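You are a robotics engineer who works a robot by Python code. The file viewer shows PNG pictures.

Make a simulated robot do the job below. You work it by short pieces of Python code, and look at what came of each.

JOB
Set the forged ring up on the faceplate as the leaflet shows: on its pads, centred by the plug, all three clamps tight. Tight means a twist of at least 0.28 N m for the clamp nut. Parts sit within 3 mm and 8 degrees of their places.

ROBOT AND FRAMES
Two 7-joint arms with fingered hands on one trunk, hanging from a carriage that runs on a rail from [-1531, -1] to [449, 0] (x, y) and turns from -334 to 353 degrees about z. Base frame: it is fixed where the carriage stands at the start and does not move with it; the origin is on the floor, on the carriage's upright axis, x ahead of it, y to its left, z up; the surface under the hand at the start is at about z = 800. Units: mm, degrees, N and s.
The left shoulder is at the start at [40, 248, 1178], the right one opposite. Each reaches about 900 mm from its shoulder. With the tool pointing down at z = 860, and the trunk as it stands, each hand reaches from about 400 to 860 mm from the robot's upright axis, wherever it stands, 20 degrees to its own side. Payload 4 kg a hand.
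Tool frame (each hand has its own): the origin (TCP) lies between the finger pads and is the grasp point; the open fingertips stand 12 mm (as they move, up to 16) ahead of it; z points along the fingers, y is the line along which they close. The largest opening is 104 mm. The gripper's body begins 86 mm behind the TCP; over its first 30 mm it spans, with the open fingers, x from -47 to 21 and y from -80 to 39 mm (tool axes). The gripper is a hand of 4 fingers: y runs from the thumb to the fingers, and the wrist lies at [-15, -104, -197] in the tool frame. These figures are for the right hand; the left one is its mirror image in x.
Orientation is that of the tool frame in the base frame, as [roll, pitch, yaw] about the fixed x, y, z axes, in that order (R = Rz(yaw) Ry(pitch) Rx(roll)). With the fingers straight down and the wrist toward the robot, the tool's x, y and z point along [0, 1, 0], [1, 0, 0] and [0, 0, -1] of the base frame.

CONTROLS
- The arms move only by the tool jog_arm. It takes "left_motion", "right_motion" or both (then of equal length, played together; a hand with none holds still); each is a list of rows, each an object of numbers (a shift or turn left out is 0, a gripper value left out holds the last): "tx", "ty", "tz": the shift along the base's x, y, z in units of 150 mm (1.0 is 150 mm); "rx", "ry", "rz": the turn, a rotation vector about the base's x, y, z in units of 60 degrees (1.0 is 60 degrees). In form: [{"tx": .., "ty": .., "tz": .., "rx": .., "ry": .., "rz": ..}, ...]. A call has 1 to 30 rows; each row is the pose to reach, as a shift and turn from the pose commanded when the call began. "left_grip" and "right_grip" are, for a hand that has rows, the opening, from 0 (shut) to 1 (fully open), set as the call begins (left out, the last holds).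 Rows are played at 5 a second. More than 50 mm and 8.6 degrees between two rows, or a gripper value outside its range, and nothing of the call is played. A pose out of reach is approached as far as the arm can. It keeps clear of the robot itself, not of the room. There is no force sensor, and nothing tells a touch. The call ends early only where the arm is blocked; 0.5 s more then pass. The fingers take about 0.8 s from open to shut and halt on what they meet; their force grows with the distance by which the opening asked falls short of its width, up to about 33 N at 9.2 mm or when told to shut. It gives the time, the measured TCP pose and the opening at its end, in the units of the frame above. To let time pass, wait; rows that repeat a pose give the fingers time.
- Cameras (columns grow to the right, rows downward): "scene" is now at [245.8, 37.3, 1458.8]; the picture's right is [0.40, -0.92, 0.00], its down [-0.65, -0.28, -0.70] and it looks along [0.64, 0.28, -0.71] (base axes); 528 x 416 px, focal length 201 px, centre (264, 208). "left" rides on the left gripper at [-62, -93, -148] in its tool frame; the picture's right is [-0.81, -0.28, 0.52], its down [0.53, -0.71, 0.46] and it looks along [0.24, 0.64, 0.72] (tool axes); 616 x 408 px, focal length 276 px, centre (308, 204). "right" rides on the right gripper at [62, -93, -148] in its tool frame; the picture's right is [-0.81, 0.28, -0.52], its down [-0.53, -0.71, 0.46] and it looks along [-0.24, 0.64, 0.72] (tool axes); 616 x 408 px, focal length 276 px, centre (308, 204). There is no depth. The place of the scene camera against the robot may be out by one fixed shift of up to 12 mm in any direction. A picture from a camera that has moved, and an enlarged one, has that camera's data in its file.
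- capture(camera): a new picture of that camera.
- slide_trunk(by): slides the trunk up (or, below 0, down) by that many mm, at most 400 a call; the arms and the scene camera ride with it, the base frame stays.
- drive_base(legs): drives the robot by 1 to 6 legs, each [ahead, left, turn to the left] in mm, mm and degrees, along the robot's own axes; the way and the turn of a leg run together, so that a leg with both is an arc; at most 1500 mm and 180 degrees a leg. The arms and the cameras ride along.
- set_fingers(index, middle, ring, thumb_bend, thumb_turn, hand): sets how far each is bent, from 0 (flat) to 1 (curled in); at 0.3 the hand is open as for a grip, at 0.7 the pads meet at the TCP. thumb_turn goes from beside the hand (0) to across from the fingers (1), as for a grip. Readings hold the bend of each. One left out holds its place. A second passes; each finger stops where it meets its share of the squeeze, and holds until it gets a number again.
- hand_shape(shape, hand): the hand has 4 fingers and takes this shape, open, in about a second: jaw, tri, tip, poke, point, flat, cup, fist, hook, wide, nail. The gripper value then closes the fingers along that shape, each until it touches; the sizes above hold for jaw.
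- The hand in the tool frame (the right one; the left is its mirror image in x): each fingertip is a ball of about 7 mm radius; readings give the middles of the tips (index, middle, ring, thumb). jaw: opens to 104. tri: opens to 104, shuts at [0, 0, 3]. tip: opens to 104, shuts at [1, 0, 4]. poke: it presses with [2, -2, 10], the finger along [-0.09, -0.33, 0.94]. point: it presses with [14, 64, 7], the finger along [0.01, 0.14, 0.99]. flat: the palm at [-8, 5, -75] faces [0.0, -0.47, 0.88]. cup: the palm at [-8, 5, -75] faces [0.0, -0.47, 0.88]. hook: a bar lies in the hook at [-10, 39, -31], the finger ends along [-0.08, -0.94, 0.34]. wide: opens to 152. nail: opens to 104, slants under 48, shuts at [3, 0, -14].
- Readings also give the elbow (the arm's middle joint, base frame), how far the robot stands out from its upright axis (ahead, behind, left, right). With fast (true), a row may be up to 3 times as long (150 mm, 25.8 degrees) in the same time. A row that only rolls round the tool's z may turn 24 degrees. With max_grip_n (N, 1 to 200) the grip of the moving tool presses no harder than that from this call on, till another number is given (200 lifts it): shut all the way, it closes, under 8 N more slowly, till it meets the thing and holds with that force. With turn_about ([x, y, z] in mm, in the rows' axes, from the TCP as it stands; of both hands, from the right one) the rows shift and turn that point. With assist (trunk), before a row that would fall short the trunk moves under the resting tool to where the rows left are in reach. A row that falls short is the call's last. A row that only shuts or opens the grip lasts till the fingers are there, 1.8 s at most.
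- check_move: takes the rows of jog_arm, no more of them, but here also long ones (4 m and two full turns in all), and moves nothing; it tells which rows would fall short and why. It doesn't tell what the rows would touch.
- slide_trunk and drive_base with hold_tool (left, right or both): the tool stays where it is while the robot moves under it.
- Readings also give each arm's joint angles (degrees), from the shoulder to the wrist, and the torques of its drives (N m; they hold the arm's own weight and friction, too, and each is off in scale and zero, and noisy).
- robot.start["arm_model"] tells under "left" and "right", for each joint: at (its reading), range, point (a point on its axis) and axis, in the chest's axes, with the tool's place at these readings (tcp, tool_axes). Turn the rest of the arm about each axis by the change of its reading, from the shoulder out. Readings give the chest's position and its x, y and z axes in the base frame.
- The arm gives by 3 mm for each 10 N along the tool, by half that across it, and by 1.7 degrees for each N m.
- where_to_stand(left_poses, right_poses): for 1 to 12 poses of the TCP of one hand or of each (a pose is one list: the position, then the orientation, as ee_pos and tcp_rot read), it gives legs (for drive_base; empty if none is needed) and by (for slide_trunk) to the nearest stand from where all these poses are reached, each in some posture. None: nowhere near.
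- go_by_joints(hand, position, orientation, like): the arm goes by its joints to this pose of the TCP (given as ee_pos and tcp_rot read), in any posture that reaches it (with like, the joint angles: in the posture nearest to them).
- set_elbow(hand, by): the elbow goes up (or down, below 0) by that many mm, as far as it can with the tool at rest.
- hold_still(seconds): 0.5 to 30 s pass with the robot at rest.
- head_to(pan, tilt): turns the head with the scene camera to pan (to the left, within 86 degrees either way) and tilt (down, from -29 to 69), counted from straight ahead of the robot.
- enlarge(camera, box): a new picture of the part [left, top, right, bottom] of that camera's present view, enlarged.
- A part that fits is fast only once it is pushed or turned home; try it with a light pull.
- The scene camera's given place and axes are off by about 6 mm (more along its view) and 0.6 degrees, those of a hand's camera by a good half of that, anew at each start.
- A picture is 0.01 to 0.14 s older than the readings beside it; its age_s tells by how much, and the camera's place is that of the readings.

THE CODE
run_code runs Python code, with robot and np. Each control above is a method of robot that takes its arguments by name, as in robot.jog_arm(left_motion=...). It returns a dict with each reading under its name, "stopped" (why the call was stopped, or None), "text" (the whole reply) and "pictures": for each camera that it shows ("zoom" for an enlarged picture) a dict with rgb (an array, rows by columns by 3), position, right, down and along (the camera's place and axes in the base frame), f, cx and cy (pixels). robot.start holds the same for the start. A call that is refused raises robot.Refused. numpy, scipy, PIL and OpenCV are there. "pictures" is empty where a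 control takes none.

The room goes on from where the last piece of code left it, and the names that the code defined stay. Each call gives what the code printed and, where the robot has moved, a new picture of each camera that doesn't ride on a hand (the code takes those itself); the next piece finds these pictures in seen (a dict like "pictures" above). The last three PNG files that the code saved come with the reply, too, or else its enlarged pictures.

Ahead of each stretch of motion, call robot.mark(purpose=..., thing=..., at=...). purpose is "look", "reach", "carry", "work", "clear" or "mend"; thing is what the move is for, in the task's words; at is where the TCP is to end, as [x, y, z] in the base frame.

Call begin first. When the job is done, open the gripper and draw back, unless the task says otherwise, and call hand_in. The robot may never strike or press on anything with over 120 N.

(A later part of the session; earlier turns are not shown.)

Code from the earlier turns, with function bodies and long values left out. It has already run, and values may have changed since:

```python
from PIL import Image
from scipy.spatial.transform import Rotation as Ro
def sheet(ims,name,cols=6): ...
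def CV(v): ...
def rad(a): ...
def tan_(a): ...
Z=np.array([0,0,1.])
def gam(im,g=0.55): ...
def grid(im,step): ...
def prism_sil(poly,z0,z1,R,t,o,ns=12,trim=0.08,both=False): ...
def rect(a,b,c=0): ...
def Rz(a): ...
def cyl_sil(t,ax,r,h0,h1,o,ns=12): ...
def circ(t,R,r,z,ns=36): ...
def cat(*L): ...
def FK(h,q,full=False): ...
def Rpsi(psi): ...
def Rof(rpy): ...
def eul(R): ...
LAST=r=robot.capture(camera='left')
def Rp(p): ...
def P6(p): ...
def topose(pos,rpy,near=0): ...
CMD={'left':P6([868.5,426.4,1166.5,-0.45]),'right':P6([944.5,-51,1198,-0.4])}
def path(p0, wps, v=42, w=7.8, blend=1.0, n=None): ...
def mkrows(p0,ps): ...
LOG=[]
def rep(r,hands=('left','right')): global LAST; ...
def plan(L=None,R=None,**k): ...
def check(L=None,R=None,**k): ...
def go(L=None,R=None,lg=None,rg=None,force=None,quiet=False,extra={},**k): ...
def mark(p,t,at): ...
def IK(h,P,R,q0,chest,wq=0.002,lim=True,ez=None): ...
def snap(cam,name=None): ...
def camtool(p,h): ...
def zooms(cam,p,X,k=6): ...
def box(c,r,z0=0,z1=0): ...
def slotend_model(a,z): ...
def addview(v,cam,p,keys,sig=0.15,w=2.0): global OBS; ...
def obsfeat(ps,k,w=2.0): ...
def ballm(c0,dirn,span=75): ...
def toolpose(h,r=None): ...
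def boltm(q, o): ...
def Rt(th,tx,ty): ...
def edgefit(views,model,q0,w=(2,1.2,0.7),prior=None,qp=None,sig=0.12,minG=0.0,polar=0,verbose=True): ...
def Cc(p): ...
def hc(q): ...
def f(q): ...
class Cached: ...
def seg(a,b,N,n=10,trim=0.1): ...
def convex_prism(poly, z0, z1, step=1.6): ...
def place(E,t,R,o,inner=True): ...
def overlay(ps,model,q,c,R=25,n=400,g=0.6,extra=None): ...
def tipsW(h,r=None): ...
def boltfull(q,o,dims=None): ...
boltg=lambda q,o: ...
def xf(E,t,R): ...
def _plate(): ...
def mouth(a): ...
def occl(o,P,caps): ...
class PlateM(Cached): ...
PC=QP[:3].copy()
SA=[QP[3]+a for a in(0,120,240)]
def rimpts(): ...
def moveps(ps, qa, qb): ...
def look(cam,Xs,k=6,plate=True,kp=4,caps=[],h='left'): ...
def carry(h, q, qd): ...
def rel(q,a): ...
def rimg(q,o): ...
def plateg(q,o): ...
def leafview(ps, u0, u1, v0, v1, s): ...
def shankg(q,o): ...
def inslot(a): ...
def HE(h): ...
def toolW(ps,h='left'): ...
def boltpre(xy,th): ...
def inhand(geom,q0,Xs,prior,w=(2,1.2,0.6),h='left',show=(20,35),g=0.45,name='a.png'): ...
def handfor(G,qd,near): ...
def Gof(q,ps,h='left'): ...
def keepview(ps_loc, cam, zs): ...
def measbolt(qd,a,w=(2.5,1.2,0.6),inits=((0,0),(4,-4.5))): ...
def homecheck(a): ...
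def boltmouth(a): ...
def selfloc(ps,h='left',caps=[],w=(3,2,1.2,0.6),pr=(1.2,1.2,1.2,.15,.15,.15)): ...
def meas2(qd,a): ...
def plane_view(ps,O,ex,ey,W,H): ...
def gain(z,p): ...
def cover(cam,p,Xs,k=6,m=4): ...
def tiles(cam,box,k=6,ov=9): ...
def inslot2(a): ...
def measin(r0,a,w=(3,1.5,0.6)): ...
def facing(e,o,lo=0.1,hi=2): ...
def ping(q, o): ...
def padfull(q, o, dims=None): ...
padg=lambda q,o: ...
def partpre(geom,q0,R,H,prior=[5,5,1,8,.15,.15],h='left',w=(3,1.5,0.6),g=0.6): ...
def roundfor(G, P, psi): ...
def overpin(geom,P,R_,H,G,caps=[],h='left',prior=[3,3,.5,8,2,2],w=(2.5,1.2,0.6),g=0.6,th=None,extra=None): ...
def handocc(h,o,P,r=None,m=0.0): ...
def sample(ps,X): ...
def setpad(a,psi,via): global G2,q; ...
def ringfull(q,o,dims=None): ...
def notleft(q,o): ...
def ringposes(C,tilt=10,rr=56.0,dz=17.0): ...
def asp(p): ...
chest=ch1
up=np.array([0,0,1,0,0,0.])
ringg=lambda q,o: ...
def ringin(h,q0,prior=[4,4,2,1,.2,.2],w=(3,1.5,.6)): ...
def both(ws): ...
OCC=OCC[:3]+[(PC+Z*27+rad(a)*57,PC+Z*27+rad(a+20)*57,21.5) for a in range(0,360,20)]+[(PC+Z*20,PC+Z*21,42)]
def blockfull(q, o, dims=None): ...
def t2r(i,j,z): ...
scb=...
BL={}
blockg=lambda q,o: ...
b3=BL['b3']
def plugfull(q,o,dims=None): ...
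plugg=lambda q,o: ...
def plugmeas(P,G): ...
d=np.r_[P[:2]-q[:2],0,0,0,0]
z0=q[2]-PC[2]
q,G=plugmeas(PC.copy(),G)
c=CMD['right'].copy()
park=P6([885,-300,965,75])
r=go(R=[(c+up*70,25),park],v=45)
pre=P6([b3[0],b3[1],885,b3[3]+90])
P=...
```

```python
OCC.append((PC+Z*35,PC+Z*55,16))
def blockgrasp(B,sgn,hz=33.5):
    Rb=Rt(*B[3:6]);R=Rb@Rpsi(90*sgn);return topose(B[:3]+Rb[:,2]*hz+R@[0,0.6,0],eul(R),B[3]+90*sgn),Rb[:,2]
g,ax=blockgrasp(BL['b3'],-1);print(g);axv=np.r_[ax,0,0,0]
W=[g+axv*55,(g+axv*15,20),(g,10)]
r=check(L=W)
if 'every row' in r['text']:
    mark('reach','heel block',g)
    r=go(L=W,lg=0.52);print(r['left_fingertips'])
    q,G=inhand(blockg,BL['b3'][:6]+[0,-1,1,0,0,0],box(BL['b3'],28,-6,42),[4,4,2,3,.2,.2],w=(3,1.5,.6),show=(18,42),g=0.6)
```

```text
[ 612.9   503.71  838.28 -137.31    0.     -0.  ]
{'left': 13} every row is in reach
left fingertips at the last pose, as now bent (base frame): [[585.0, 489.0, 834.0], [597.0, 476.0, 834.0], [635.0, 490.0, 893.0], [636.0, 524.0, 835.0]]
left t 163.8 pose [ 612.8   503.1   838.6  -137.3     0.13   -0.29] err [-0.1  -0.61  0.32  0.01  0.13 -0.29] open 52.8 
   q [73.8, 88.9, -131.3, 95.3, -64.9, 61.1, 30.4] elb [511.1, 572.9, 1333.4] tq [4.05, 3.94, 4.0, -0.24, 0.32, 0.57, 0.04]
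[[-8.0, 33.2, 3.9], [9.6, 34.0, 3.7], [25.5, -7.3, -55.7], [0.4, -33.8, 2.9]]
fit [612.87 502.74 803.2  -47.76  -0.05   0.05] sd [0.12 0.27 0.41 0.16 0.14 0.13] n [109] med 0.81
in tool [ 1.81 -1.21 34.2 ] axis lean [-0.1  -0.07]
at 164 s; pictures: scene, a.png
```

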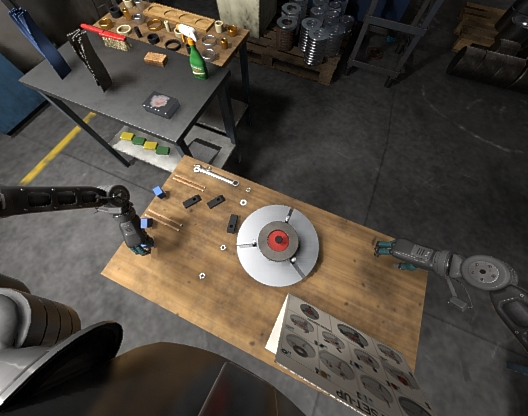

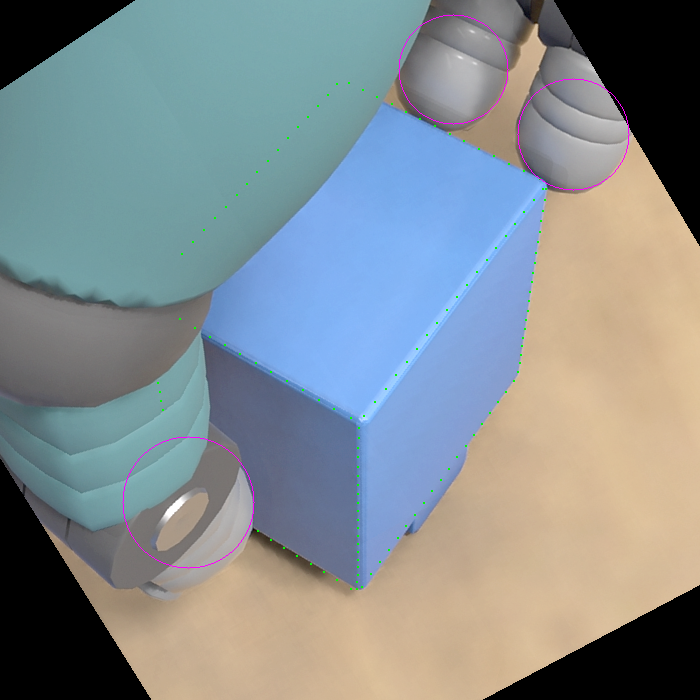

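```python
pb=look('left',box(q,28,-8,42),plate=False)
Rb=Rt(*q[3:6]);sx=np.sign((pb[0]['position']-q[:3])@Rb[:,0]);c=q[:3]+Rb[:,0]*14*sx
im=grid(gam(plane_view(pb,c-Rb[:,1]*25+Z*8,Rb[:,1]*0.04,-Z*0.04,1250,400),0.6),125)
Image.fromarray(im).save('a.png')
```

```text
at 164 s; pictures: a.png
```

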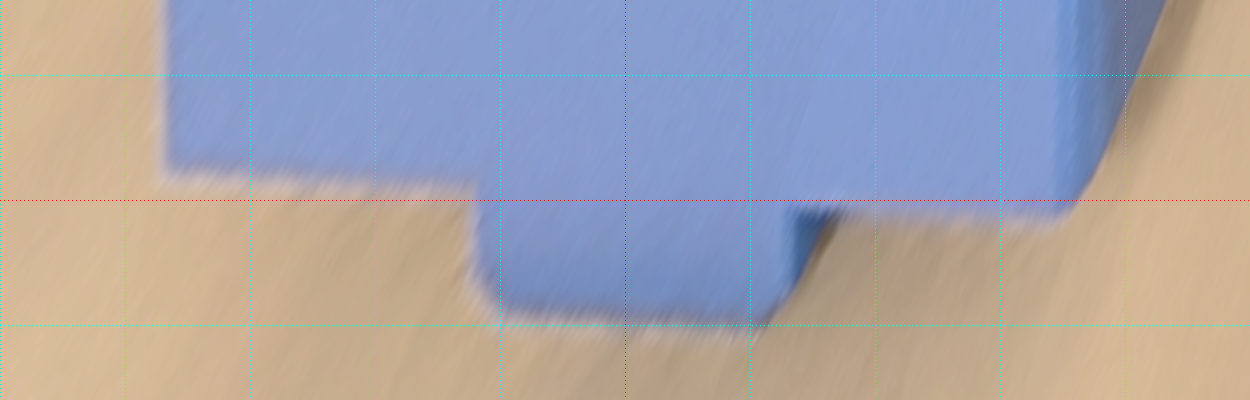

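```python
from scipy.spatial import ConvexHull
def hull_edges(Vs,step=2.0,minlen=3):
    Vs=np.array(Vs,float);H=ConvexHull(Vs);E=[]
    for i,(s,nb) in enumerate(zip(H.simplices,H.neighbors)):
        for k,j in enumerate(nb):
            n1,n2=H.equations[i,:3],H.equations[j,:3]
            if j>i and n1@n2<0.999:
                a,b=Vs[np.delete(s,k)];L=np.linalg.norm(b-a)
                if L<minlen: continue
                n=max(2,int(L/step));E.append(seg(a,b,n1+n2,n,min(.3,1/L))+(np.tile(n1,(n,1)),np.tile(n2,(n,1))))
    return cat(*E)
def place(E,t,R,o,inner=0.3):
    P,Tn,N,n1,n2=[x@R.T for x in E];P=P+t;d=o-P;d/=np.linalg.norm(d,axis=1)[:,None]
    a=(n1*d).sum(1);b=(n2*d).sum(1);ang=(n1*n2).sum(1)
    sil=((a>0.03)&(b<=0.03))|((b>0.03)&(a<=0.03));inn=(a>0.1)&(b>0.1)&(ang<inner)
    return P,Tn,N,sil|inn
def chbox(a,b,z0,z1,c):
    Vs=[]
    for sx in(-1,1):
        for sy in(-1,1):
            for z,sz in((z0,-1),(z1,1)):
                Vs+=[(sx*a,sy*(b-c),z-sz*c),(sx*(a-c),sy*b,z-sz*c),(sx*(a-c),sy*(b-c),z)]
    return Vs
BODY=hull_edges(chbox(14,19,0,40,0.8));TEN=hull_edges([(sx*14,sy*y,z) for sx in(-1,1) for sy in(-1,1) for y,z in((6.5,-0.5),(6.5,-3.8),(5.3,-5))],1.5,2.5)
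def blockg(q,o):
    t=q[:3];R=Rt(*q[3:6]);A=place(BODY,t,R,o,0.8);B=place(TEN,t,R,o,0)
    lo=R.T@(o-t);A=A[:3]+(A[3]&~((BODY[0][:,2]<1)&(np.abs(BODY[0][:,1])<8.5)),)
    return cat(A,B[:3]+(B[3]&(TEN[0][:,0]*np.sign(lo[0])>13.9)&(TEN[0][:,2]<-1.5),))
q,G=inhand(blockg,q,box(q,28,-6,42),[3,3,1.5,3,.2,.2],w=(1,.5,.35),show=(18,42),g=0.6);print(edgefit.cost)
```

```text
fit [612.89 503.43 804.54 -46.96  -0.12   0.11] sd [0.1  0.2  0.3  0.11 0.12 0.1 ] n [163] med 0.41
in tool [ 1.32 -1.7  32.85] axis lean [-0.1  -0.17]
0.5008948123701609
at 164 s; pictures: a.png
```

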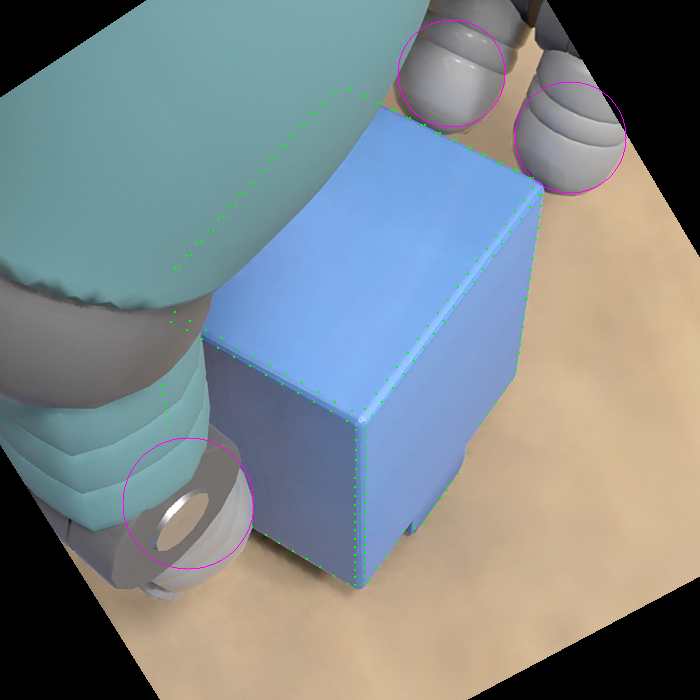

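```python
def nudge(G,want,h='left',lim=0.8):
    e=np.r_[G[0][:2]-np.array(want),0]
    if np.linalg.norm(e)>lim: go(**{h[0].upper():np.array([CMD[h]+np.r_[Rp(CMD[h])@e,0,0,0]])},quiet=True)
def grip(v,force=None,h='left'):
    r=go(**{h[0].upper():np.array([CMD[h]]),h[0]+'g':v},force=force);print(r[h+'_fingertips']);return r
def relpose(q,a,r0=0,sym=180):
    d=q[:3]-PC;t=Rt(*q[3:6])[:,2];print('r %.2f side %.2f z %.2f dth %.1f lean_r %.1f lean_t %.1f'%(d@rad(a),d@tan_(a),d[2],(q[3]-a+sym/2)%sym-sym/2,np.degrees(t@rad(a)),np.degrees(t@tan_(a))))
def qfromG(G,T,R):
    Rw=R@G[1];z=Rw[:,2];ax=np.cross(Z,z);s=np.linalg.norm(ax);rv=ax/(s+1e-12)*np.arctan2(s,z[2]);y=Ro.from_rotvec(-rv).as_matrix()@Rw[:,0]
    return np.r_[T+R@G[0],np.degrees(np.arctan2(y[1],y[0])),np.degrees(rv[:2])]
def handcaps(h):
    T=CMD[h][:3];R=Rp(CMD[h]);s=1 if h=='left' else -1
    return [(T+R@[0,0,-10],T+R@[8*s,0,-60],45),(T+R@[8*s,0,-60],T+R@[15*s,-104,-197],52),(T+R@[-62*s,-93,-148],T+R@[-20*s,-100,-190],25)]
def armcaps(h):
    T=CMD[h][:3];R=Rp(CMD[h]);s=1 if h=='left' else -1;e=np.array(LAST[h+'_elbow']);c=np.array(LAST['chest position'])
    return [(T+R@[15*s,-104,-197],e,55),(e,c+[40,248*s,0],65)]
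def measheld(geom,G,Xs,caps,prior,cams=('left',),w=(2.5,1.2,0.5),show=(15,45),g=0.6,mask=None,occ=True):
    vs=[look('left',Xs,caps=caps,kp=5)];T,R=toolW(vs[0]);q0=qfromG(G,T,R)
    if 'right' in cams: vs.append(look('right',Xs,caps=caps+handcaps('left'),kp=6,h='right'))
    if 'scene' in cams: vs.append(look('scene',Xs,caps=caps+armcaps('left'),kp=6))
    def gg(q,o):
        P,Tn,N,use=geom(q,o);k=tuple(np.round(o,1))
        if k not in gg.c: gg.c[k]=occl(o,P,OCC if occ else [])&(occl(o,P,armcaps('left')) if o[2]>1400 else True)&(True if mask is None else mask(P,o))
        return P,Tn,N,use.astype(int)*gg.c[k]
    gg.c={};m=Cached(gg,'left');q=edgefit(vs,m,q0,w=w,prior=prior);print('cost',round(edgefit.cost,2));G2=Gof(q,vs[0])
    sheet([overlay(v,m,q,q[:3]+Z*show[0],show[1],600,g) for v in vs],'a.png');measheld.vs=vs;measheld.m=m
    return q,G2
nudge(G,(0.3,-0.5));grip(0.30,14)
q,G=inhand(blockg,q,box(q,28,-6,42),[3,3,1,3,2,2],w=(2,1,.5,.35),show=(18,42),g=0.6,name='b.png');print(edgefit.cost)
a=SA[0];qd=np.r_[PC+rad(a)*124+Z*8,a,0,0];tgt=handfor(G,qd,-90);print(tgt)
c=CMD['left'].copy();W=[(c+up*75,22),[900,230,935,-98],tgt+up*50+[4,0,0,0,0,0],(tgt+up*10,20),(tgt,8)];r=check(L=W)
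```

```text
left t 165.7 pose [ 614.6   502.1   838.6  -137.3     0.06   -0.21] err [ 0.12 -1.68  0.32  0.01  0.06 -0.21] open 32.4 
   q [73.7, 88.6, -131.2, 95.1, -64.7, 61.2, 30.5] elb [513.4, 571.3, 1333.9] tq [4.31, 5.04, 4.01, 0.31, 0.12, 0.39, 0.05]
[[-9.0, 23.4, 4.2], [8.4, 23.9, 4.5], [25.3, -6.7, -60.3], [0.0, -23.7, 2.6]]
fit [613.88 503.01 806.4  -46.94  -0.42   0.35] sd [0.1  0.19 0.29 0.11 0.15 0.12] n [155] med 0.39
in tool [-0.13 -0.67 32.81] axis lean [-0.16 -0.48]
0.525357134872712
[944.08  36.05 876.03 -89.94   0.48   0.16]
{'left': 23} every row is in reach
left fingertips at the last pose, as now bent (base frame): [[935.0, 13.0, 872.0], [953.0, 12.0, 872.0], [969.0, 42.0, 937.0], [944.0, 60.0, 873.0]]
at 166 s; pictures: scene, b.png
```

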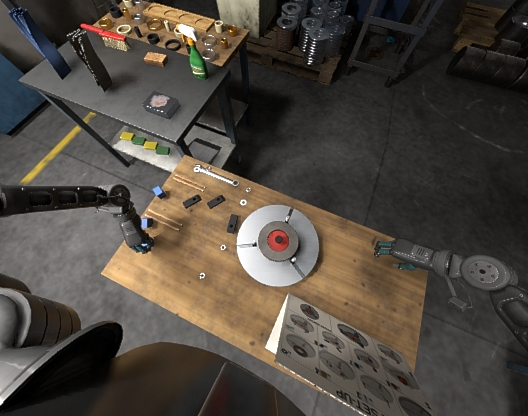

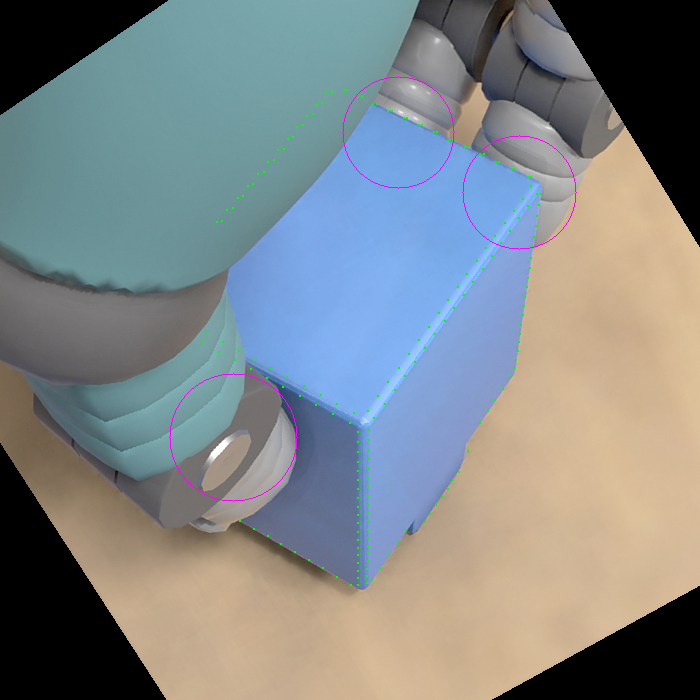

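```python
mark('carry','heel block',tgt-up*8)
W=[(c+up*75,22),[945,210,935,-96],tgt+up*50+[5,0,0,0,0,0],(tgt+up*10,20),(tgt,8)]
r=go(L=W);print(r['left_fingertips'])
def blockmeas(G,a,z,cams=('left','right')):
    P=PC+rad(a)*124+Z*z
    q,G2=measheld(blockg,G,box(P,28,-6,42),[(P+Z*12,P+Z*28,27)],[3,3,1.5,3,2,2],cams=cams,w=(2,1,.5,.35),mask=lambda P_,o:P_[:,2]>PC[2]-0.5)
    relpose(q,a);return q,G2
q,G=blockmeas(G,a,8)
```

```text
left t 171.0 pose [944.3  36.4 877.5 -90.    0.3   0.3] err [ 0.22  0.35  1.47 -0.06 -0.18  0.14] open 30.6 
   q [73.8, 27.0, -113.1, 77.2, -59.9, 32.0, 117.5] elb [773.1, 364.8, 1268.8] tq [18.65, 0.52, 7.02, 0.91, 0.31, -0.34, 0.04]
[[-9.0, 23.4, 4.2], [8.7, 22.0, 4.4], [25.2, -7.4, -55.7], [0.0, -23.7, 2.6]]
plate left [819.82  34.93 835.97   0.28  -0.02  -0.08] cost 0.27 sd [0.1  0.09 0.15 0.05 0.05 0.06] n 77
plate right [818.67  37.12 835.49   0.17   0.11  -0.11] cost 0.28 sd [0.05 0.13 0.12 0.03 0.03 0.04] n 401
fit [943.77  36.59 843.12   1.59  -0.35   1.09] sd [0.05 0.09 0.06 0.11 0.16 0.1 ] n [154, 149] med 0.69
cost 0.79
in tool [-0.56  0.04 32.84] axis lean [ 0.69 -0.48] tool-CMD [ 0.49  0.51 -0.07  0.07 -0.34  0.24]
r 123.91 side -0.40 z 7.89 dth 1.4 lean_r 1.1 lean_t 0.3
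at 171 s; pictures: scene, a.png
```

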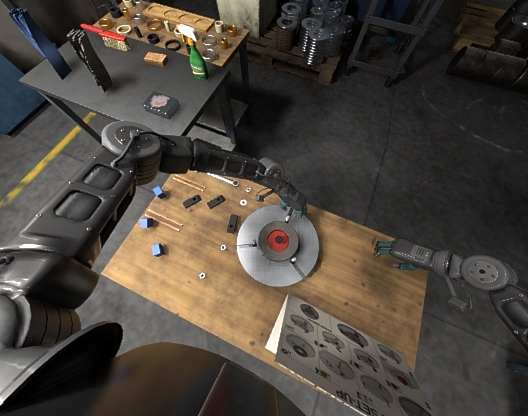

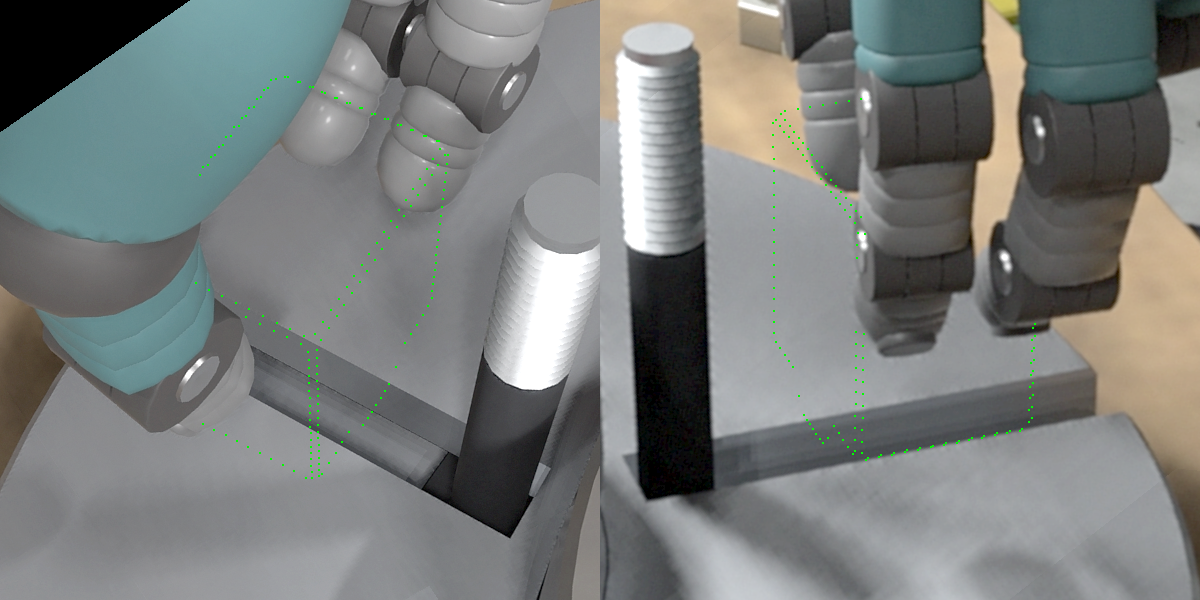

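```python
def scenelook(Xs): return look('scene',Xs,kp=6,caps=armcaps('left')+armcaps('right')+handcaps('left'))
sc=scenelook(box(BL['b3'],70,0,45));rr_=look('right',box(BL['b3'],70,0,45),kp=6,h='right',caps=handcaps('left'))
sheet([overlay(sc,blockg,BL['b3'][:6],BL['b3'][:3]+Z*20,70,600),overlay(rr_,blockg,BL['b3'][:6],BL['b3'][:3]+Z*20,70,600)],'a.png')
for c_,r_ in LOG[-4:]: print(r_['time_s'],r_['left_opening'],r_['left_bend'],r_['left_fingertips'])
```

```text
plate scene [820.1   36.13 833.2    0.15  -0.     0.07] cost 0.14 sd [0.14 0.13 0.46 0.05 0.14 0.13] n 211
plate right [818.67  37.09 835.53   0.17   0.1   -0.13] cost 0.27 sd [0.04 0.13 0.11 0.03 0.03 0.03] n 415
163.8 52.8 [0.49, 0.5, 0.95, 0.5, 1.0] [[-8.0, 33.2, 3.9], [9.6, 34.0, 3.7], [25.5, -7.3, -55.7], [0.4, -33.8, 2.9]]
164.2 52.8 [0.49, 0.5, 0.95, 0.5, 1.0] [[-8.0, 33.2, 3.9], [9.6, 34.0, 3.7], [25.5, -7.3, -55.7], [0.4, -33.8, 2.9]]
165.7 32.4 [0.57, 0.57, 0.99, 0.57, 1.0] [[-9.0, 23.4, 4.2], [8.4, 23.9, 4.5], [25.3, -6.7, -60.3], [0.0, -23.7, 2.6]]
171.0 30.6 [0.58, 0.58, 0.95, 0.58, 1.0] [[-9.0, 23.4, 4.2], [8.7, 22.0, 4.4], [25.2, -7.4, -55.7], [0.0, -23.7, 2.6]]
at 171 s; pictures: a.png
```

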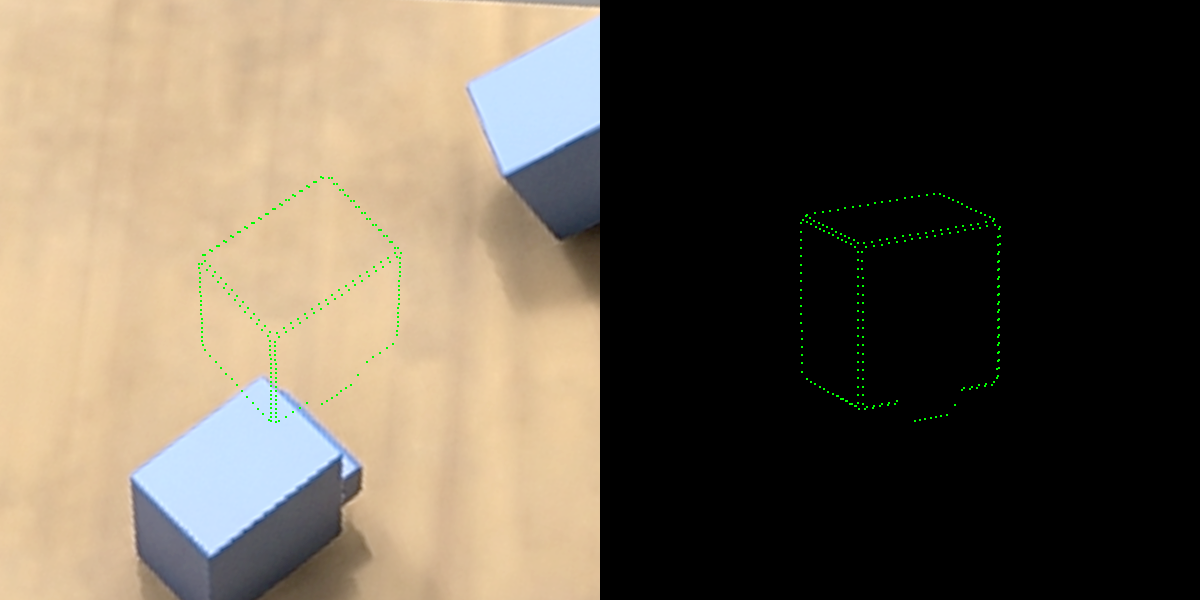

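```python
def lyingg(q,o): # x,y,z of the origin, heading of the block's up axis ; lies on a 28x40 side
    upv=rad(q[3]);R=np.c_[np.cross(Z,upv),Z,upv];R=Ro.from_rotvec(np.radians([q[4],q[5],0])).as_matrix()@R
    t=q[:3];A=place(BODY,t,R,o,0.8);B=place(TEN,t,R,o,0.8)
    B=B[:3]+(B[3]&(TEN[0][:,2]<-1.5)&((TEN[0][:,1]>0))&((o-t)@upv<40),)
    return cat(A,B)
def ovpix(ps,c,R,n,i,j,z):
    o=ps[0]['position'];d=(c-o)/np.linalg.norm(c-o);ex=np.cross(d,Z);ex/=np.linalg.norm(ex);ey=np.cross(d,ex);s=2*R/n
    X=c+ex*(i*s-R)+ey*(j*s-R);return o+(X-o)*(z-o[2])/(X[2]-o[2])
cs=np.array([ovpix(sc,BL['b3'][:3]+Z*20,70,600,i,j,837.2) for i,j in((262,377),(341,455),(209,555),(131,477))]);print(cs,np.linalg.norm(cs[1]-cs[0]),np.linalg.norm(cs[2]-cs[1]))
o0=(cs[0]+cs[1])/2;upv=(cs[2]+cs[3])/2-o0
sc=scenelook(box(o0,60,-40,5))
ql_=edgefit([sc],lyingg,[o0[0],o0[1],818.15,np.degrees(np.arctan2(upv[1],upv[0])),0,0],w=(2,1,.6),prior=[3,3,.1,4,.05,.05])
sheet([overlay(sc,lyingg,ql_,ql_[:3]+rad(ql_[3])*18,45,600)],'a.png')
```

```text
[[606.89 475.39 837.2 ]
 [626.21 456.52 837.2 ]
 [598.93 429.04 837.2 ]
 [579.81 447.32 837.2 ]] 27.003348749242367 38.72204351003152
plate scene [820.1   36.13 833.2    0.15  -0.     0.06] cost 0.14 sd [0.14 0.13 0.46 0.05 0.14 0.13] n 211
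fit [ 616.95  466.79  818.15 -134.61    0.     -0.  ] sd [0.16 0.16 0.1  0.38 0.05 0.05] n [231] med 0.23
at 171 s; pictures: a.png
```

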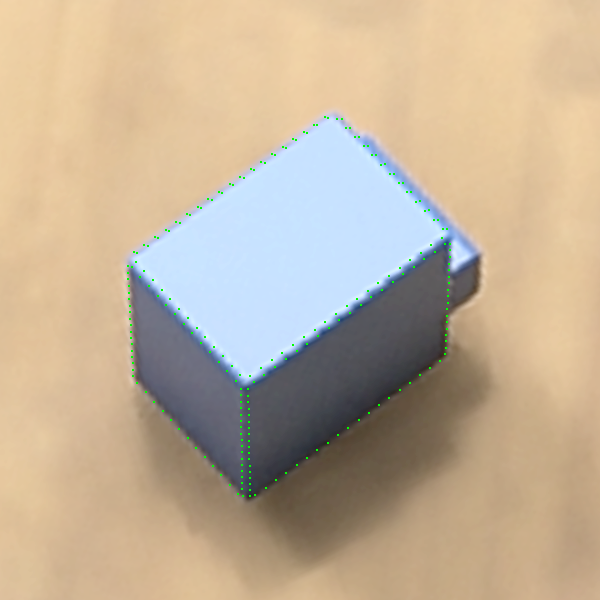

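```python
LY=ql_.copy()
B=edgefit([CV('s2'),scb,CV('s0')],blockg,BL['b2'][:6],w=(1.5,1,.6),prior=[3,3,3,3,3,3]);BL['b2']=B
g,ax=blockgrasp(B,-1,32.5);print(g);axv=np.r_[ax,0,0,0];c=CMD['left'].copy()
W=[(c+up*55+[5,0,0,0,0,0],25),[930,200,935,-105],g+axv*60,(g+axv*15,20),(g,10)]
r=check(L=W)
if 'every row' in r['text']:
    mark('reach','heel block',g)
    r=go(L=W,lg=0.52,force=200);print(r['left_fingertips'])
    q,G=inhand(blockg,B+[0,-1,1,0,0,0],box(B,38,-6,45),[3,3,1.5,2,1,1],w=(3,1.5,.6,.35),show=(18,42),g=0.6);print(edgefit.cost)
```

```text
fit [685.41 559.47 806.22 -68.93   8.65 -22.24] sd [0.17 0.26 0.34 0.33 0.32 0.29] n [219, 250, 231] med 0.19
[ 672.64  554.51  835.7  -158.93    8.65  -22.24]
{'left': 23} every row is in reach
left fingertips at the last pose, as now bent (base frame): [[651.0, 556.0, 823.0], [658.0, 539.0, 823.0], [667.0, 525.0, 890.0], [694.0, 563.0, 843.0]]
left t 175.9 pose [ 672.6   554.3   835.6  -158.89    9.07  -22.33] err [-0.04 -0.21 -0.1   0.05  0.42 -0.09] open 52.4 
   q [69.4, 94.1, -123.3, 102.8, -94.6, 48.5, 29.9] elb [484.5, 571.6, 1343.0] tq [3.78, 5.52, 4.8, 0.73, 0.13, 0.31, 0.01]
[[-9.1, 34.9, 3.7], [9.3, 34.5, 3.7], [25.2, -7.4, -55.7], [-0.2, -35.3, 3.2]]
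fit [685.73 557.4  808.26 -68.85   8.19 -22.04] sd [0.08 0.12 0.37 0.11 0.13 0.15] n [155] med 0.41
in tool [ 2.37 -1.8  31.88] axis lean [-0.58 -0.39]
0.41620894434382194
at 176 s; pictures: scene, a.png
```

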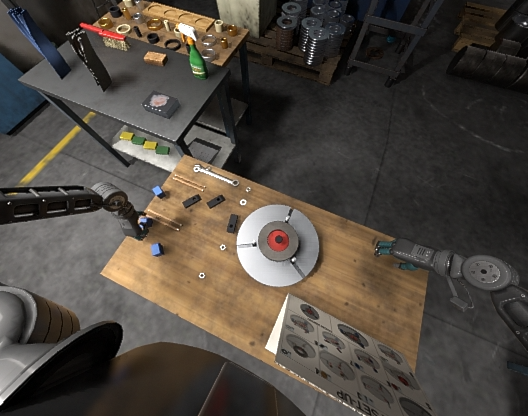

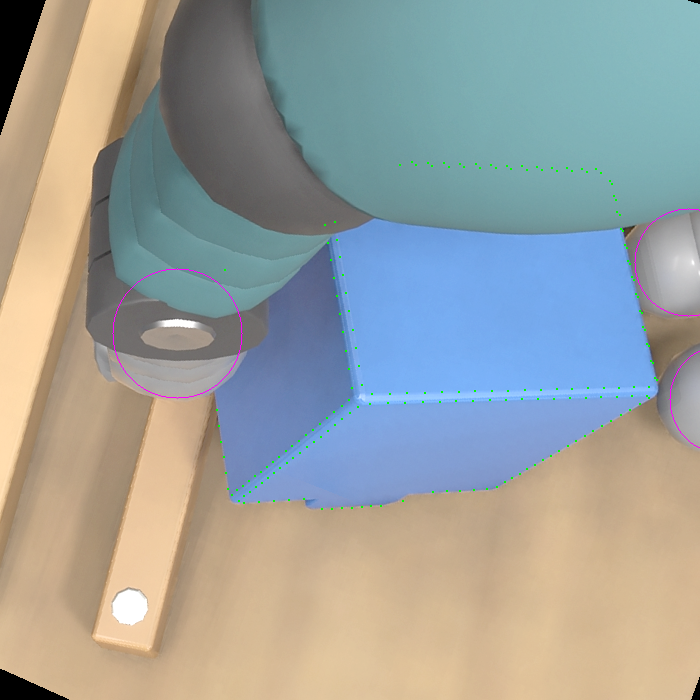

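```python
nudge(G,(0.3,-0.5));grip(0,25)
mark('carry','heel block',np.r_[PC+rad(0)*124+Z*32])
c=CMD['left'].copy();r=go(L=[(c+up*15,7)]);print(r['left_fingertips'])
q,G=inhand(blockg,q+[0,0,15,0,0,0],box(q+[0,0,15,0,0,0],38,-6,45),[3,3,1.5,3,2,2],w=(3,1.5,.6,.35),show=(18,42),g=0.6);print(edgefit.cost)
```

```text
left t 177.8 pose [ 674.6   551.6   837.2  -158.89    9.07  -22.33] err [ 0.1  -1.4   0.98  0.05  0.42 -0.09] open 32.3 
   q [69.4, 93.7, -123.2, 102.8, -94.7, 48.6, 30.3] elb [488.2, 570.9, 1345.8] tq [3.82, 5.13, 4.89, 0.68, 0.05, 0.27, 0.11]
[[-8.4, 23.0, 3.6], [8.5, 23.0, 3.7], [25.3, -6.4, -57.5], [0.3, -24.0, 3.7]]
left t 179.2 pose [ 672.6   552.7   852.9  -158.86    8.94  -22.27] err [-1.9  -0.3   1.68  0.07  0.29 -0.03] open 28.5 
   q [70.0, 96.4, -121.3, 105.0, -95.3, 51.4, 29.9] elb [473.7, 574.1, 1349.8] tq [3.93, 6.14, 5.89, 1.11, -0.05, 0.32, 0.01]
[[-8.4, 23.0, 3.6], [8.5, 23.0, 3.7], [24.6, -4.0, -65.7], [-0.7, -24.5, 3.4]]
fit [685.25 557.97 823.47 -68.6    8.38 -21.52] sd [0.08 0.11 0.37 0.11 0.13 0.15] n [152] med 0.34
in tool [-0.63 -1.   31.68] axis lean [-0.2  -0.77]
0.46610677728666694
at 179 s; pictures: scene, a.png
```

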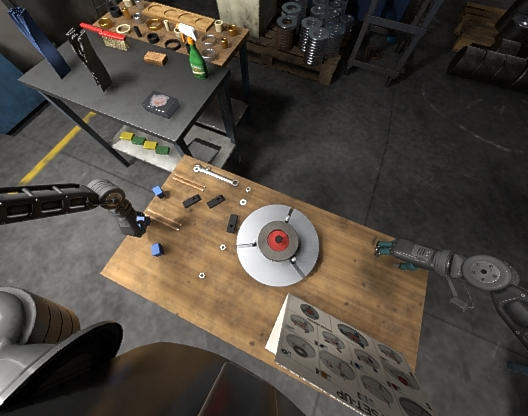

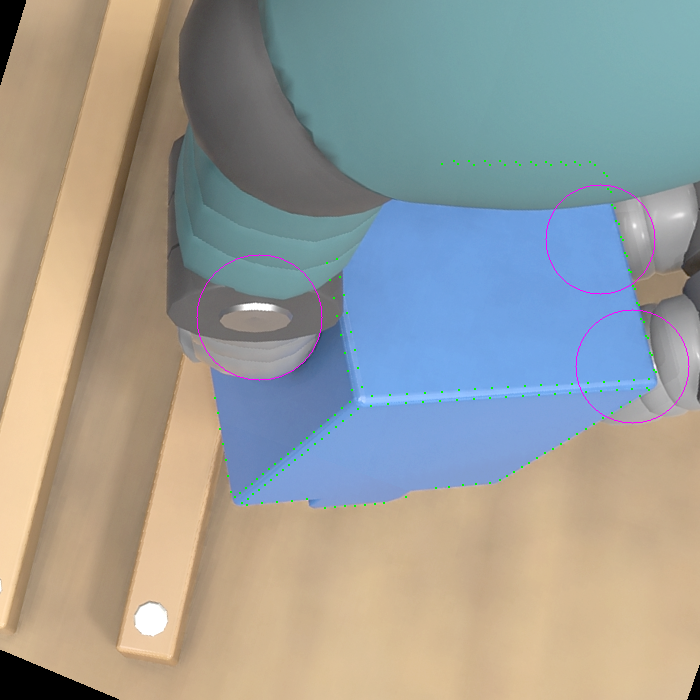

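```python
a=SA[0];qd=np.r_[PC+rad(a)*124+Z*8,a,0,0];tgt=handfor(G,qd,-90);print(tgt)
c=CMD['left'].copy()
W=[(c+up*55,22),[945,210,935,-100],tgt+up*50+[5,0,0,0,0,0],(tgt+up*10,20),(tgt,8)]
r=check(L=W)
if 'every row' in r['text']:
    r=go(L=W);print(r['left_fingertips']);q,G=blockmeas(G,a,8)
```

```text
[944.6   35.56 874.89 -90.     0.77   0.2 ]
{'left': 23} every row is in reach
left fingertips at the last pose, as now bent (base frame): [[936.0, 12.0, 871.0], [954.0, 12.0, 871.0], [970.0, 38.0, 940.0], [945.0, 59.0, 872.0]]
left t 184.1 pose [946.   35.6 876.2 -89.9   1.    0.5] err [1.4  0.04 1.31 0.09 0.23 0.3 ] open 28.2 
   q [72.2, 27.0, -110.6, 76.4, -63.3, 33.8, 119.2] elb [770.6, 366.5, 1258.1] tq [19.83, -0.38, 9.03, 1.5, 0.6, -0.45, 0.09]
[[-8.6, 21.9, 4.0], [8.9, 22.6, 3.9], [25.1, -4.6, -66.2], [-0.7, -24.5, 3.4]]
plate left [818.58  35.46 836.31   0.21   0.03  -0.04] cost 0.28 sd [0.1  0.09 0.14 0.05 0.05 0.06] n 79
plate right [818.63  37.07 835.53   0.17   0.11  -0.11] cost 0.29 sd [0.05 0.13 0.12 0.03 0.03 0.04] n 401
fit [944.93  38.63 842.03   0.23   0.27   0.73] sd [0.04 0.08 0.06 0.08 0.14 0.08] n [152, 160] med 0.22
cost 0.21
in tool [-0.61 -1.23 32.53] axis lean [ 0.14 -0.57] tool-CMD [ 1.28  1.35 -0.36  0.11  0.07  0.39]
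r 125.08 side 1.63 z 6.81 dth 0.0 lean_r 0.7 lean_t -0.3
at 184 s; pictures: scene, a.png
```

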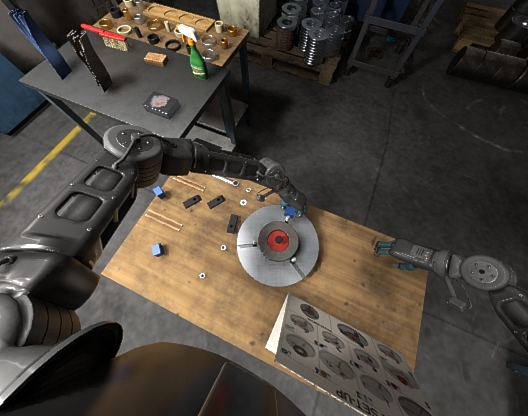

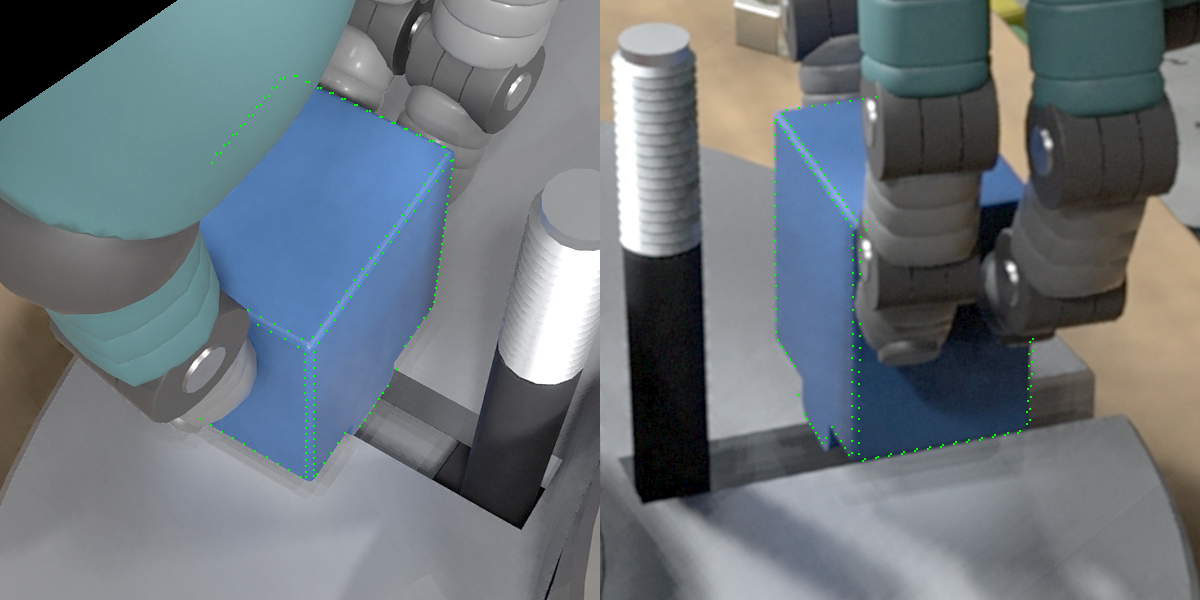

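```python
def lower(q,qd,z0,press=0.8,steps=(2.5,5,8)):
    t1=carry('left',q,np.r_[qd[:2],q[2],qd[3:]]);dz=q[2]-qd[2]+press
    ks=[0,0]+[k for k in np.arange(2,dz-1,2.8)]+[dz]
    ps=np.array([t1-up*k for k in ks]);ps[0]=(CMD['left']*0.3+t1*0.7)
    r=go(L=ps);print(r['left_fingertips']);return r
qd=np.r_[PC+rad(a)*124,a,0,0];lower(q,qd,0);q,G=blockmeas(G,a,0)
```

```text
left t 185.4 pose [942.3  34.4 868.5 -89.9   0.8  -0.2] err [-0.81  0.32  1.21  0.13  0.29  0.33] open 28.2 
   q [71.5, 26.8, -110.9, 76.4, -63.9, 32.4, 119.1] elb [769.0, 364.0, 1257.0] tq [18.75, -0.45, 7.85, 1.68, 0.47, -0.76, 0.07]
[[-8.6, 21.9, 4.0], [8.9, 22.6, 3.9], [25.1, -4.6, -66.2], [-0.2, -25.4, 2.8]]
plate left [818.3   33.85 835.97   0.24  -0.06   0.01] cost 0.38 sd [0.12 0.1  0.16 0.06 0.06 0.06] n 69
plate right [818.68  37.16 835.5    0.17   0.11  -0.12] cost 0.26 sd [0.04 0.13 0.12 0.03 0.03 0.04] n 394
fit [941.96  36.51 835.16   0.17  -0.03   0.04] sd [0.05 0.08 0.08 0.09 0.15 0.09] n [144, 135] med 0.27
cost 0.21
in tool [-0.76 -1.57 32.07] axis lean [ 0.05 -0.63] tool-CMD [-0.39  0.53 -0.08  0.1   0.09  0.52]
r 122.10 side -0.47 z -0.07 dth -0.0 lean_r 0.0 lean_t 0.0
at 185 s; pictures: scene, a.png
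```

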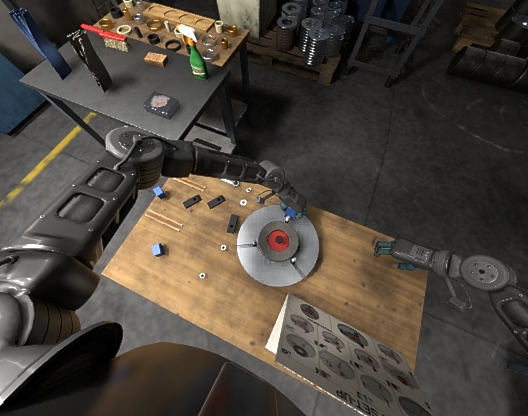

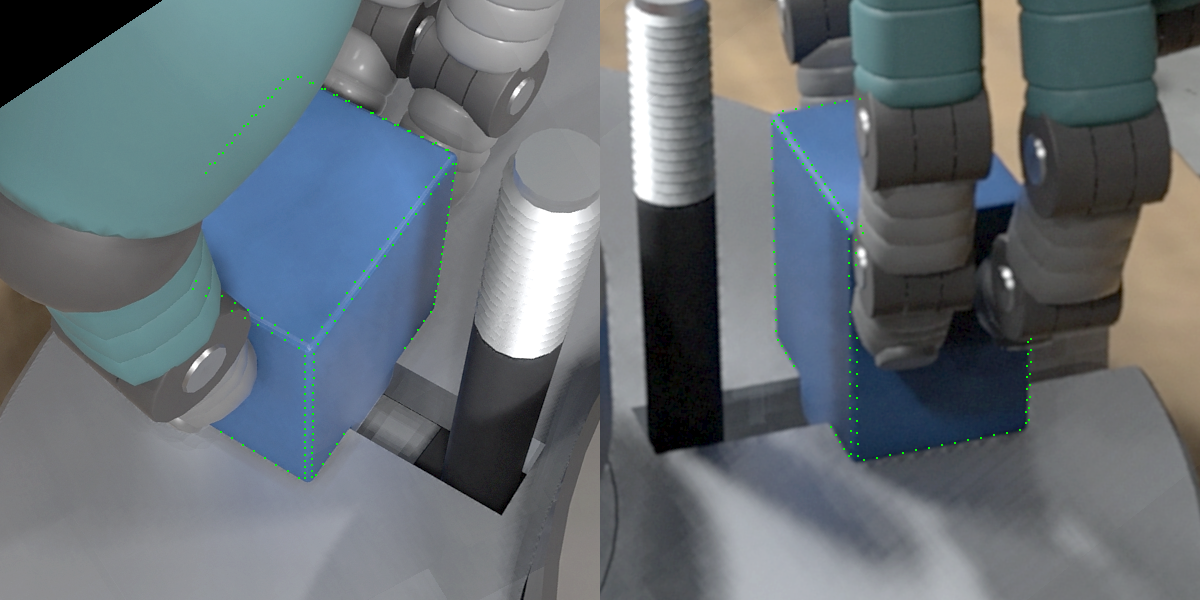

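```python
r=go(L=np.array([CMD['left']+[1.5,0.3,0.4,0,0,0]]*2),quiet=True);q,G=blockmeas(G,a,0)
if abs((q[:3]-PC)@rad(a)-124)<1.0:
    mark('clear','heel block',CMD['left']+up*60)
    grip(0.5,200)
    BQ={0:edgefit([look('right',box(qd,28,-6,42),h='right',kp=6,caps=handcaps('left')),look('left',box(qd,28,-6,42),kp=5,caps=[(qd[:3]+Z*12,qd[:3]+Z*28,27)])],Cached(lambda q,o:blockg(q,o)[:3]+(blockg(q,o)[3]&(blockg(q,o)[0][:,2]>PC[2]),)),q,w=(1.5,1,.5),prior=[2,2,.3,2,.3,.3])};relpose(BQ[0],a)
```

```text
plate left [819.93  34.48 836.62   0.21  -0.02  -0.04] cost 0.32 sd [0.12 0.1  0.16 0.06 0.06 0.06] n 69
plate right [818.66  37.1  835.52   0.17   0.11  -0.12] cost 0.28 sd [0.04 0.13 0.12 0.03 0.03 0.04] n 391
fit [942.71  36.5  835.22   0.16   0.01   0.14] sd [0.05 0.08 0.06 0.08 0.14 0.09] n [145, 156] med 0.23
cost 0.22
in tool [-0.81 -1.53 32.26] axis lean [ 0.19 -0.6 ] tool-CMD [-1.12  0.24 -0.23  0.06  0.1   0.47]
r 122.85 side -0.49 z -0.01 dth -0.0 lean_r 0.1 lean_t -0.0
at 186 s; pictures: scene, a.png
```

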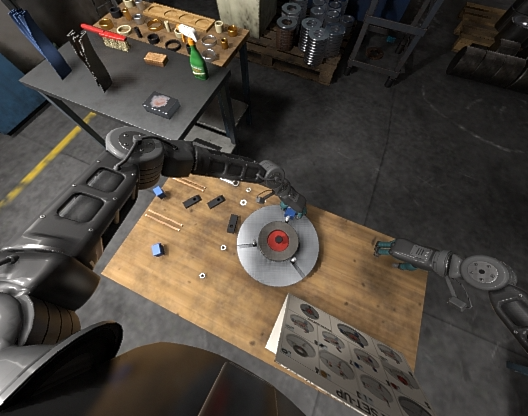

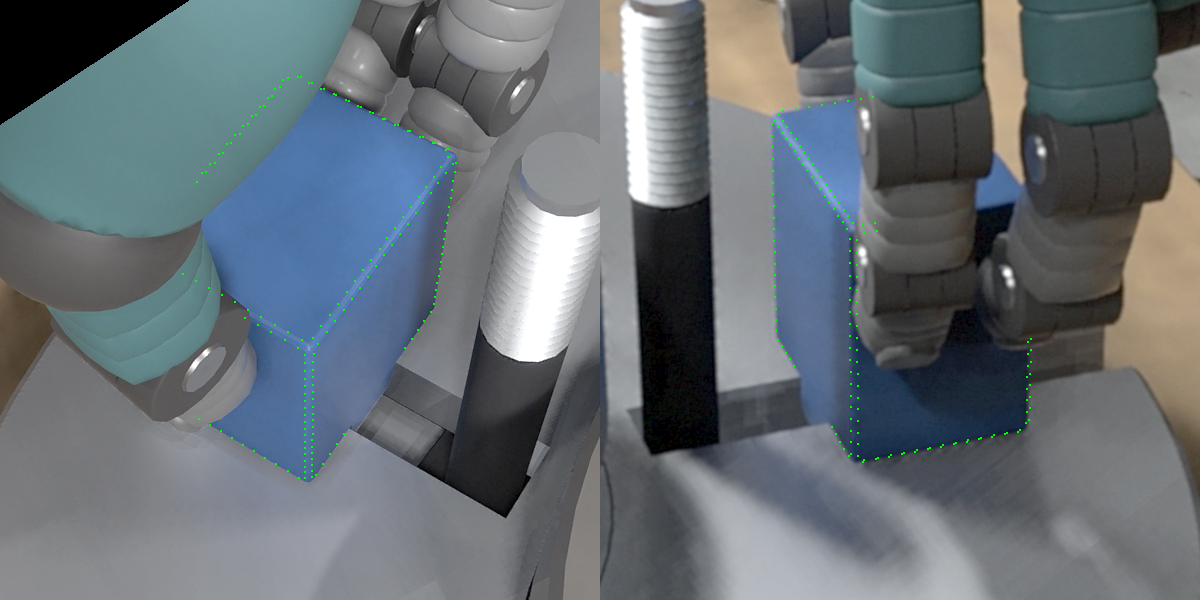

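```python
r=go(L=np.array([CMD['left']+[1.2,0.1,0,0,0,0]]*2),quiet=True)
mark('clear','heel block',CMD['left']+up*60)
grip(0.5,200)
def blockrest(a,r0=124):
    qd=np.r_[PC+rad(a)*r0,a,0,0]
    def g(q,o):
        P,Tn,N,use=blockg(q,o);return P,Tn,N,use&(P[:,2]>PC[2])
    vs=[look('left',box(qd,28,-6,42),kp=5,caps=[(qd[:3]+Z*12,qd[:3]+Z*28,27)]),look('right',box(qd,28,-6,42),h='right',kp=6,caps=handcaps('left'))]
    m=Cached(g);q=edgefit(vs,m,qd,w=(2.5,1.5,1,.5),prior=[3,3,.3,2,.3,.3]);relpose(q,a);print('cost',edgefit.cost)
    sheet([overlay(v,m,q,q[:3]+Z*15,45,600) for v in vs],'a.png');return q
BQ={0:blockrest(a)}
```

```text
left t 187.5 pose [946.6  35.4 867.9 -90.    0.7  -0.2] err [0.79 0.92 0.21 0.03 0.19 0.33] open 52.4 
   q [71.3, 26.6, -110.5, 75.7, -63.5, 32.9, 118.4] elb [768.6, 365.8, 1255.3] tq [18.09, 0.31, 7.07, 1.02, 0.37, -0.31, 0.03]
[[-9.0, 32.6, 3.7], [8.8, 34.3, 4.0], [24.4, -6.1, -56.1], [0.1, -34.2, 3.1]]
plate left [818.51  33.95 835.96   0.25  -0.01   0.  ] cost 0.38 sd [0.11 0.1  0.17 0.06 0.06 0.07] n 64
plate right [818.66  37.12 835.52   0.17   0.11  -0.11] cost 0.26 sd [0.04 0.13 0.12 0.03 0.03 0.04] n 394
fit [945.08  36.62 835.21   0.25  -0.04   0.02] sd [0.05 0.08 0.07 0.09 0.12 0.09] n [156, 142] med 0.33
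r 125.23 side -0.37 z -0.02 dth 0.1 lean_r 0.0 lean_t 0.0
cost 0.4541220910936036
at 188 s; pictures: scene, a.png
```

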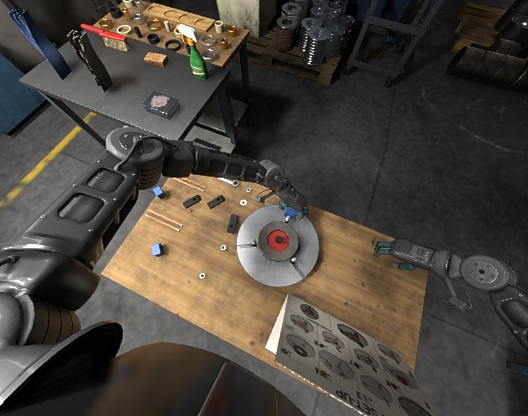

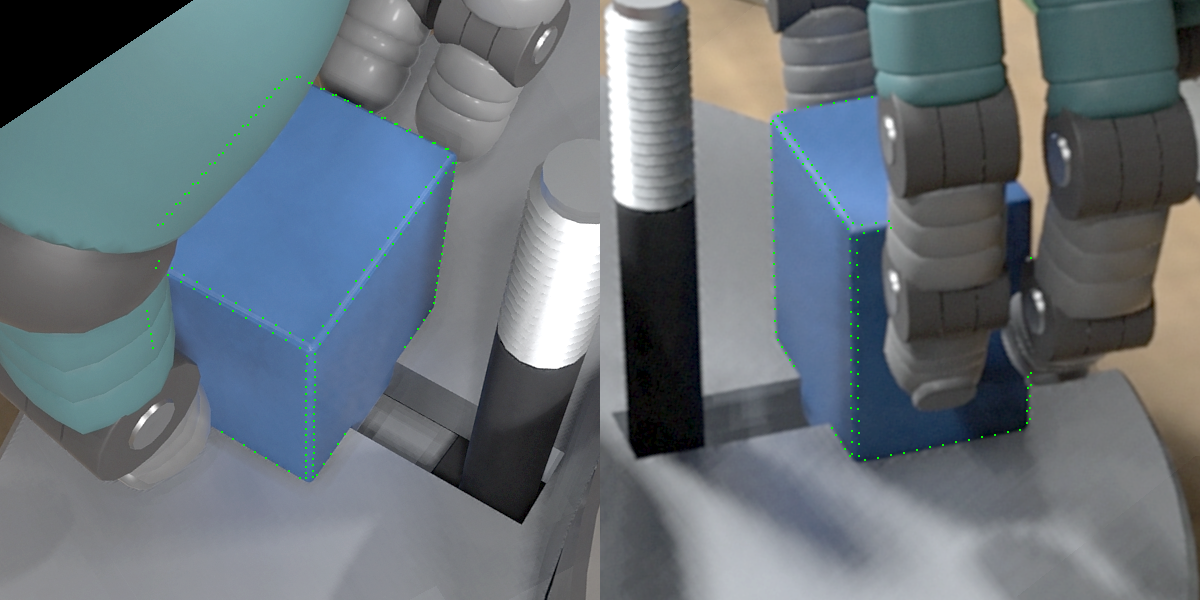

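```python
OCC.append((BQ[0][:3]+Z*14,BQ[0][:3]+Z*26,25))
B=edgefit([CV('s2'),CV('s0')],blockg,BL['b1'][:6],w=(1.5,1,.6),prior=[3,3,.4,3,.1,.1]);BL['b1']=B
g,ax=blockgrasp(B,-1,36);print(g)
c=CMD['left'].copy();r=go(L=[(c+up*65+[3,0,0,0,0,0],25),[900,260,975,-70]],v=45)
pre=g+up*85
q1,e,el=IK('left',pre[:3],Rp(pre),np.array([-25,60,-4,97,14,-59,91.]),chest,ez=1240);print(q1,e,el)
q0=np.array(r['left_joint angles'])
for s in np.linspace(0,1,7):
    P,R,pts,_=FK('left',q0+(q1-q0)*s,True);print(P+chest,R[:,2],pts[3]+chest)
```

```text
fit [812.6  584.89 804.69 151.41   0.    -0.01] sd [0.17 0.27 0.28 0.33 0.1  0.1 ] n [200, 238] med 0.14
[812.88 585.42 840.69  61.41   0.    -0.01]
left t 189.9 pose [898.2  258.7  975.8  -70.2    0.03   0.22] err [-1.8  -1.3   0.8  -0.2   0.03  0.22] open 52.2 
   q [87.8, 69.5, -117.7, 107.1, -67.8, 33.2, 127.9] elb [627.9, 541.3, 1342.8] tq [13.33, 0.13, 7.49, 1.03, 0.33, -0.31, 0.12]
[-39.19  64.19  14.88 109.73  22.07 -66.56  87.37] 7.122511884924393e-05 [ 419.57  543.42 1240.  ]
[895.07 263.26 975.13] [-0.01  0.   -1.  ] [ 619.71  542.27 1343.04]
[ 941.89  189.09 1009.68] [ 0.16 -0.33 -0.93] [ 614.8   538.85 1301.71]
[ 993.59  190.67 1039.92] [ 0.35 -0.46 -0.81] [ 594.46  536.97 1263.57]
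[1026.41  262.93 1037.17] [ 0.5  -0.39 -0.77] [ 560.32  536.76 1234.21]
[1010.77  376.82  999.04] [ 0.5  -0.21 -0.84] [ 516.02  538.07 1218.51]
[934.27 494.32 950.62] [ 0.32 -0.05 -0.95] [ 466.89  540.5  1219.96]
[812.88 585.42 925.69] [ 0.  0. -1.] [ 419.57  543.42 1240.  ]
at 190 s; pictures: scene
```

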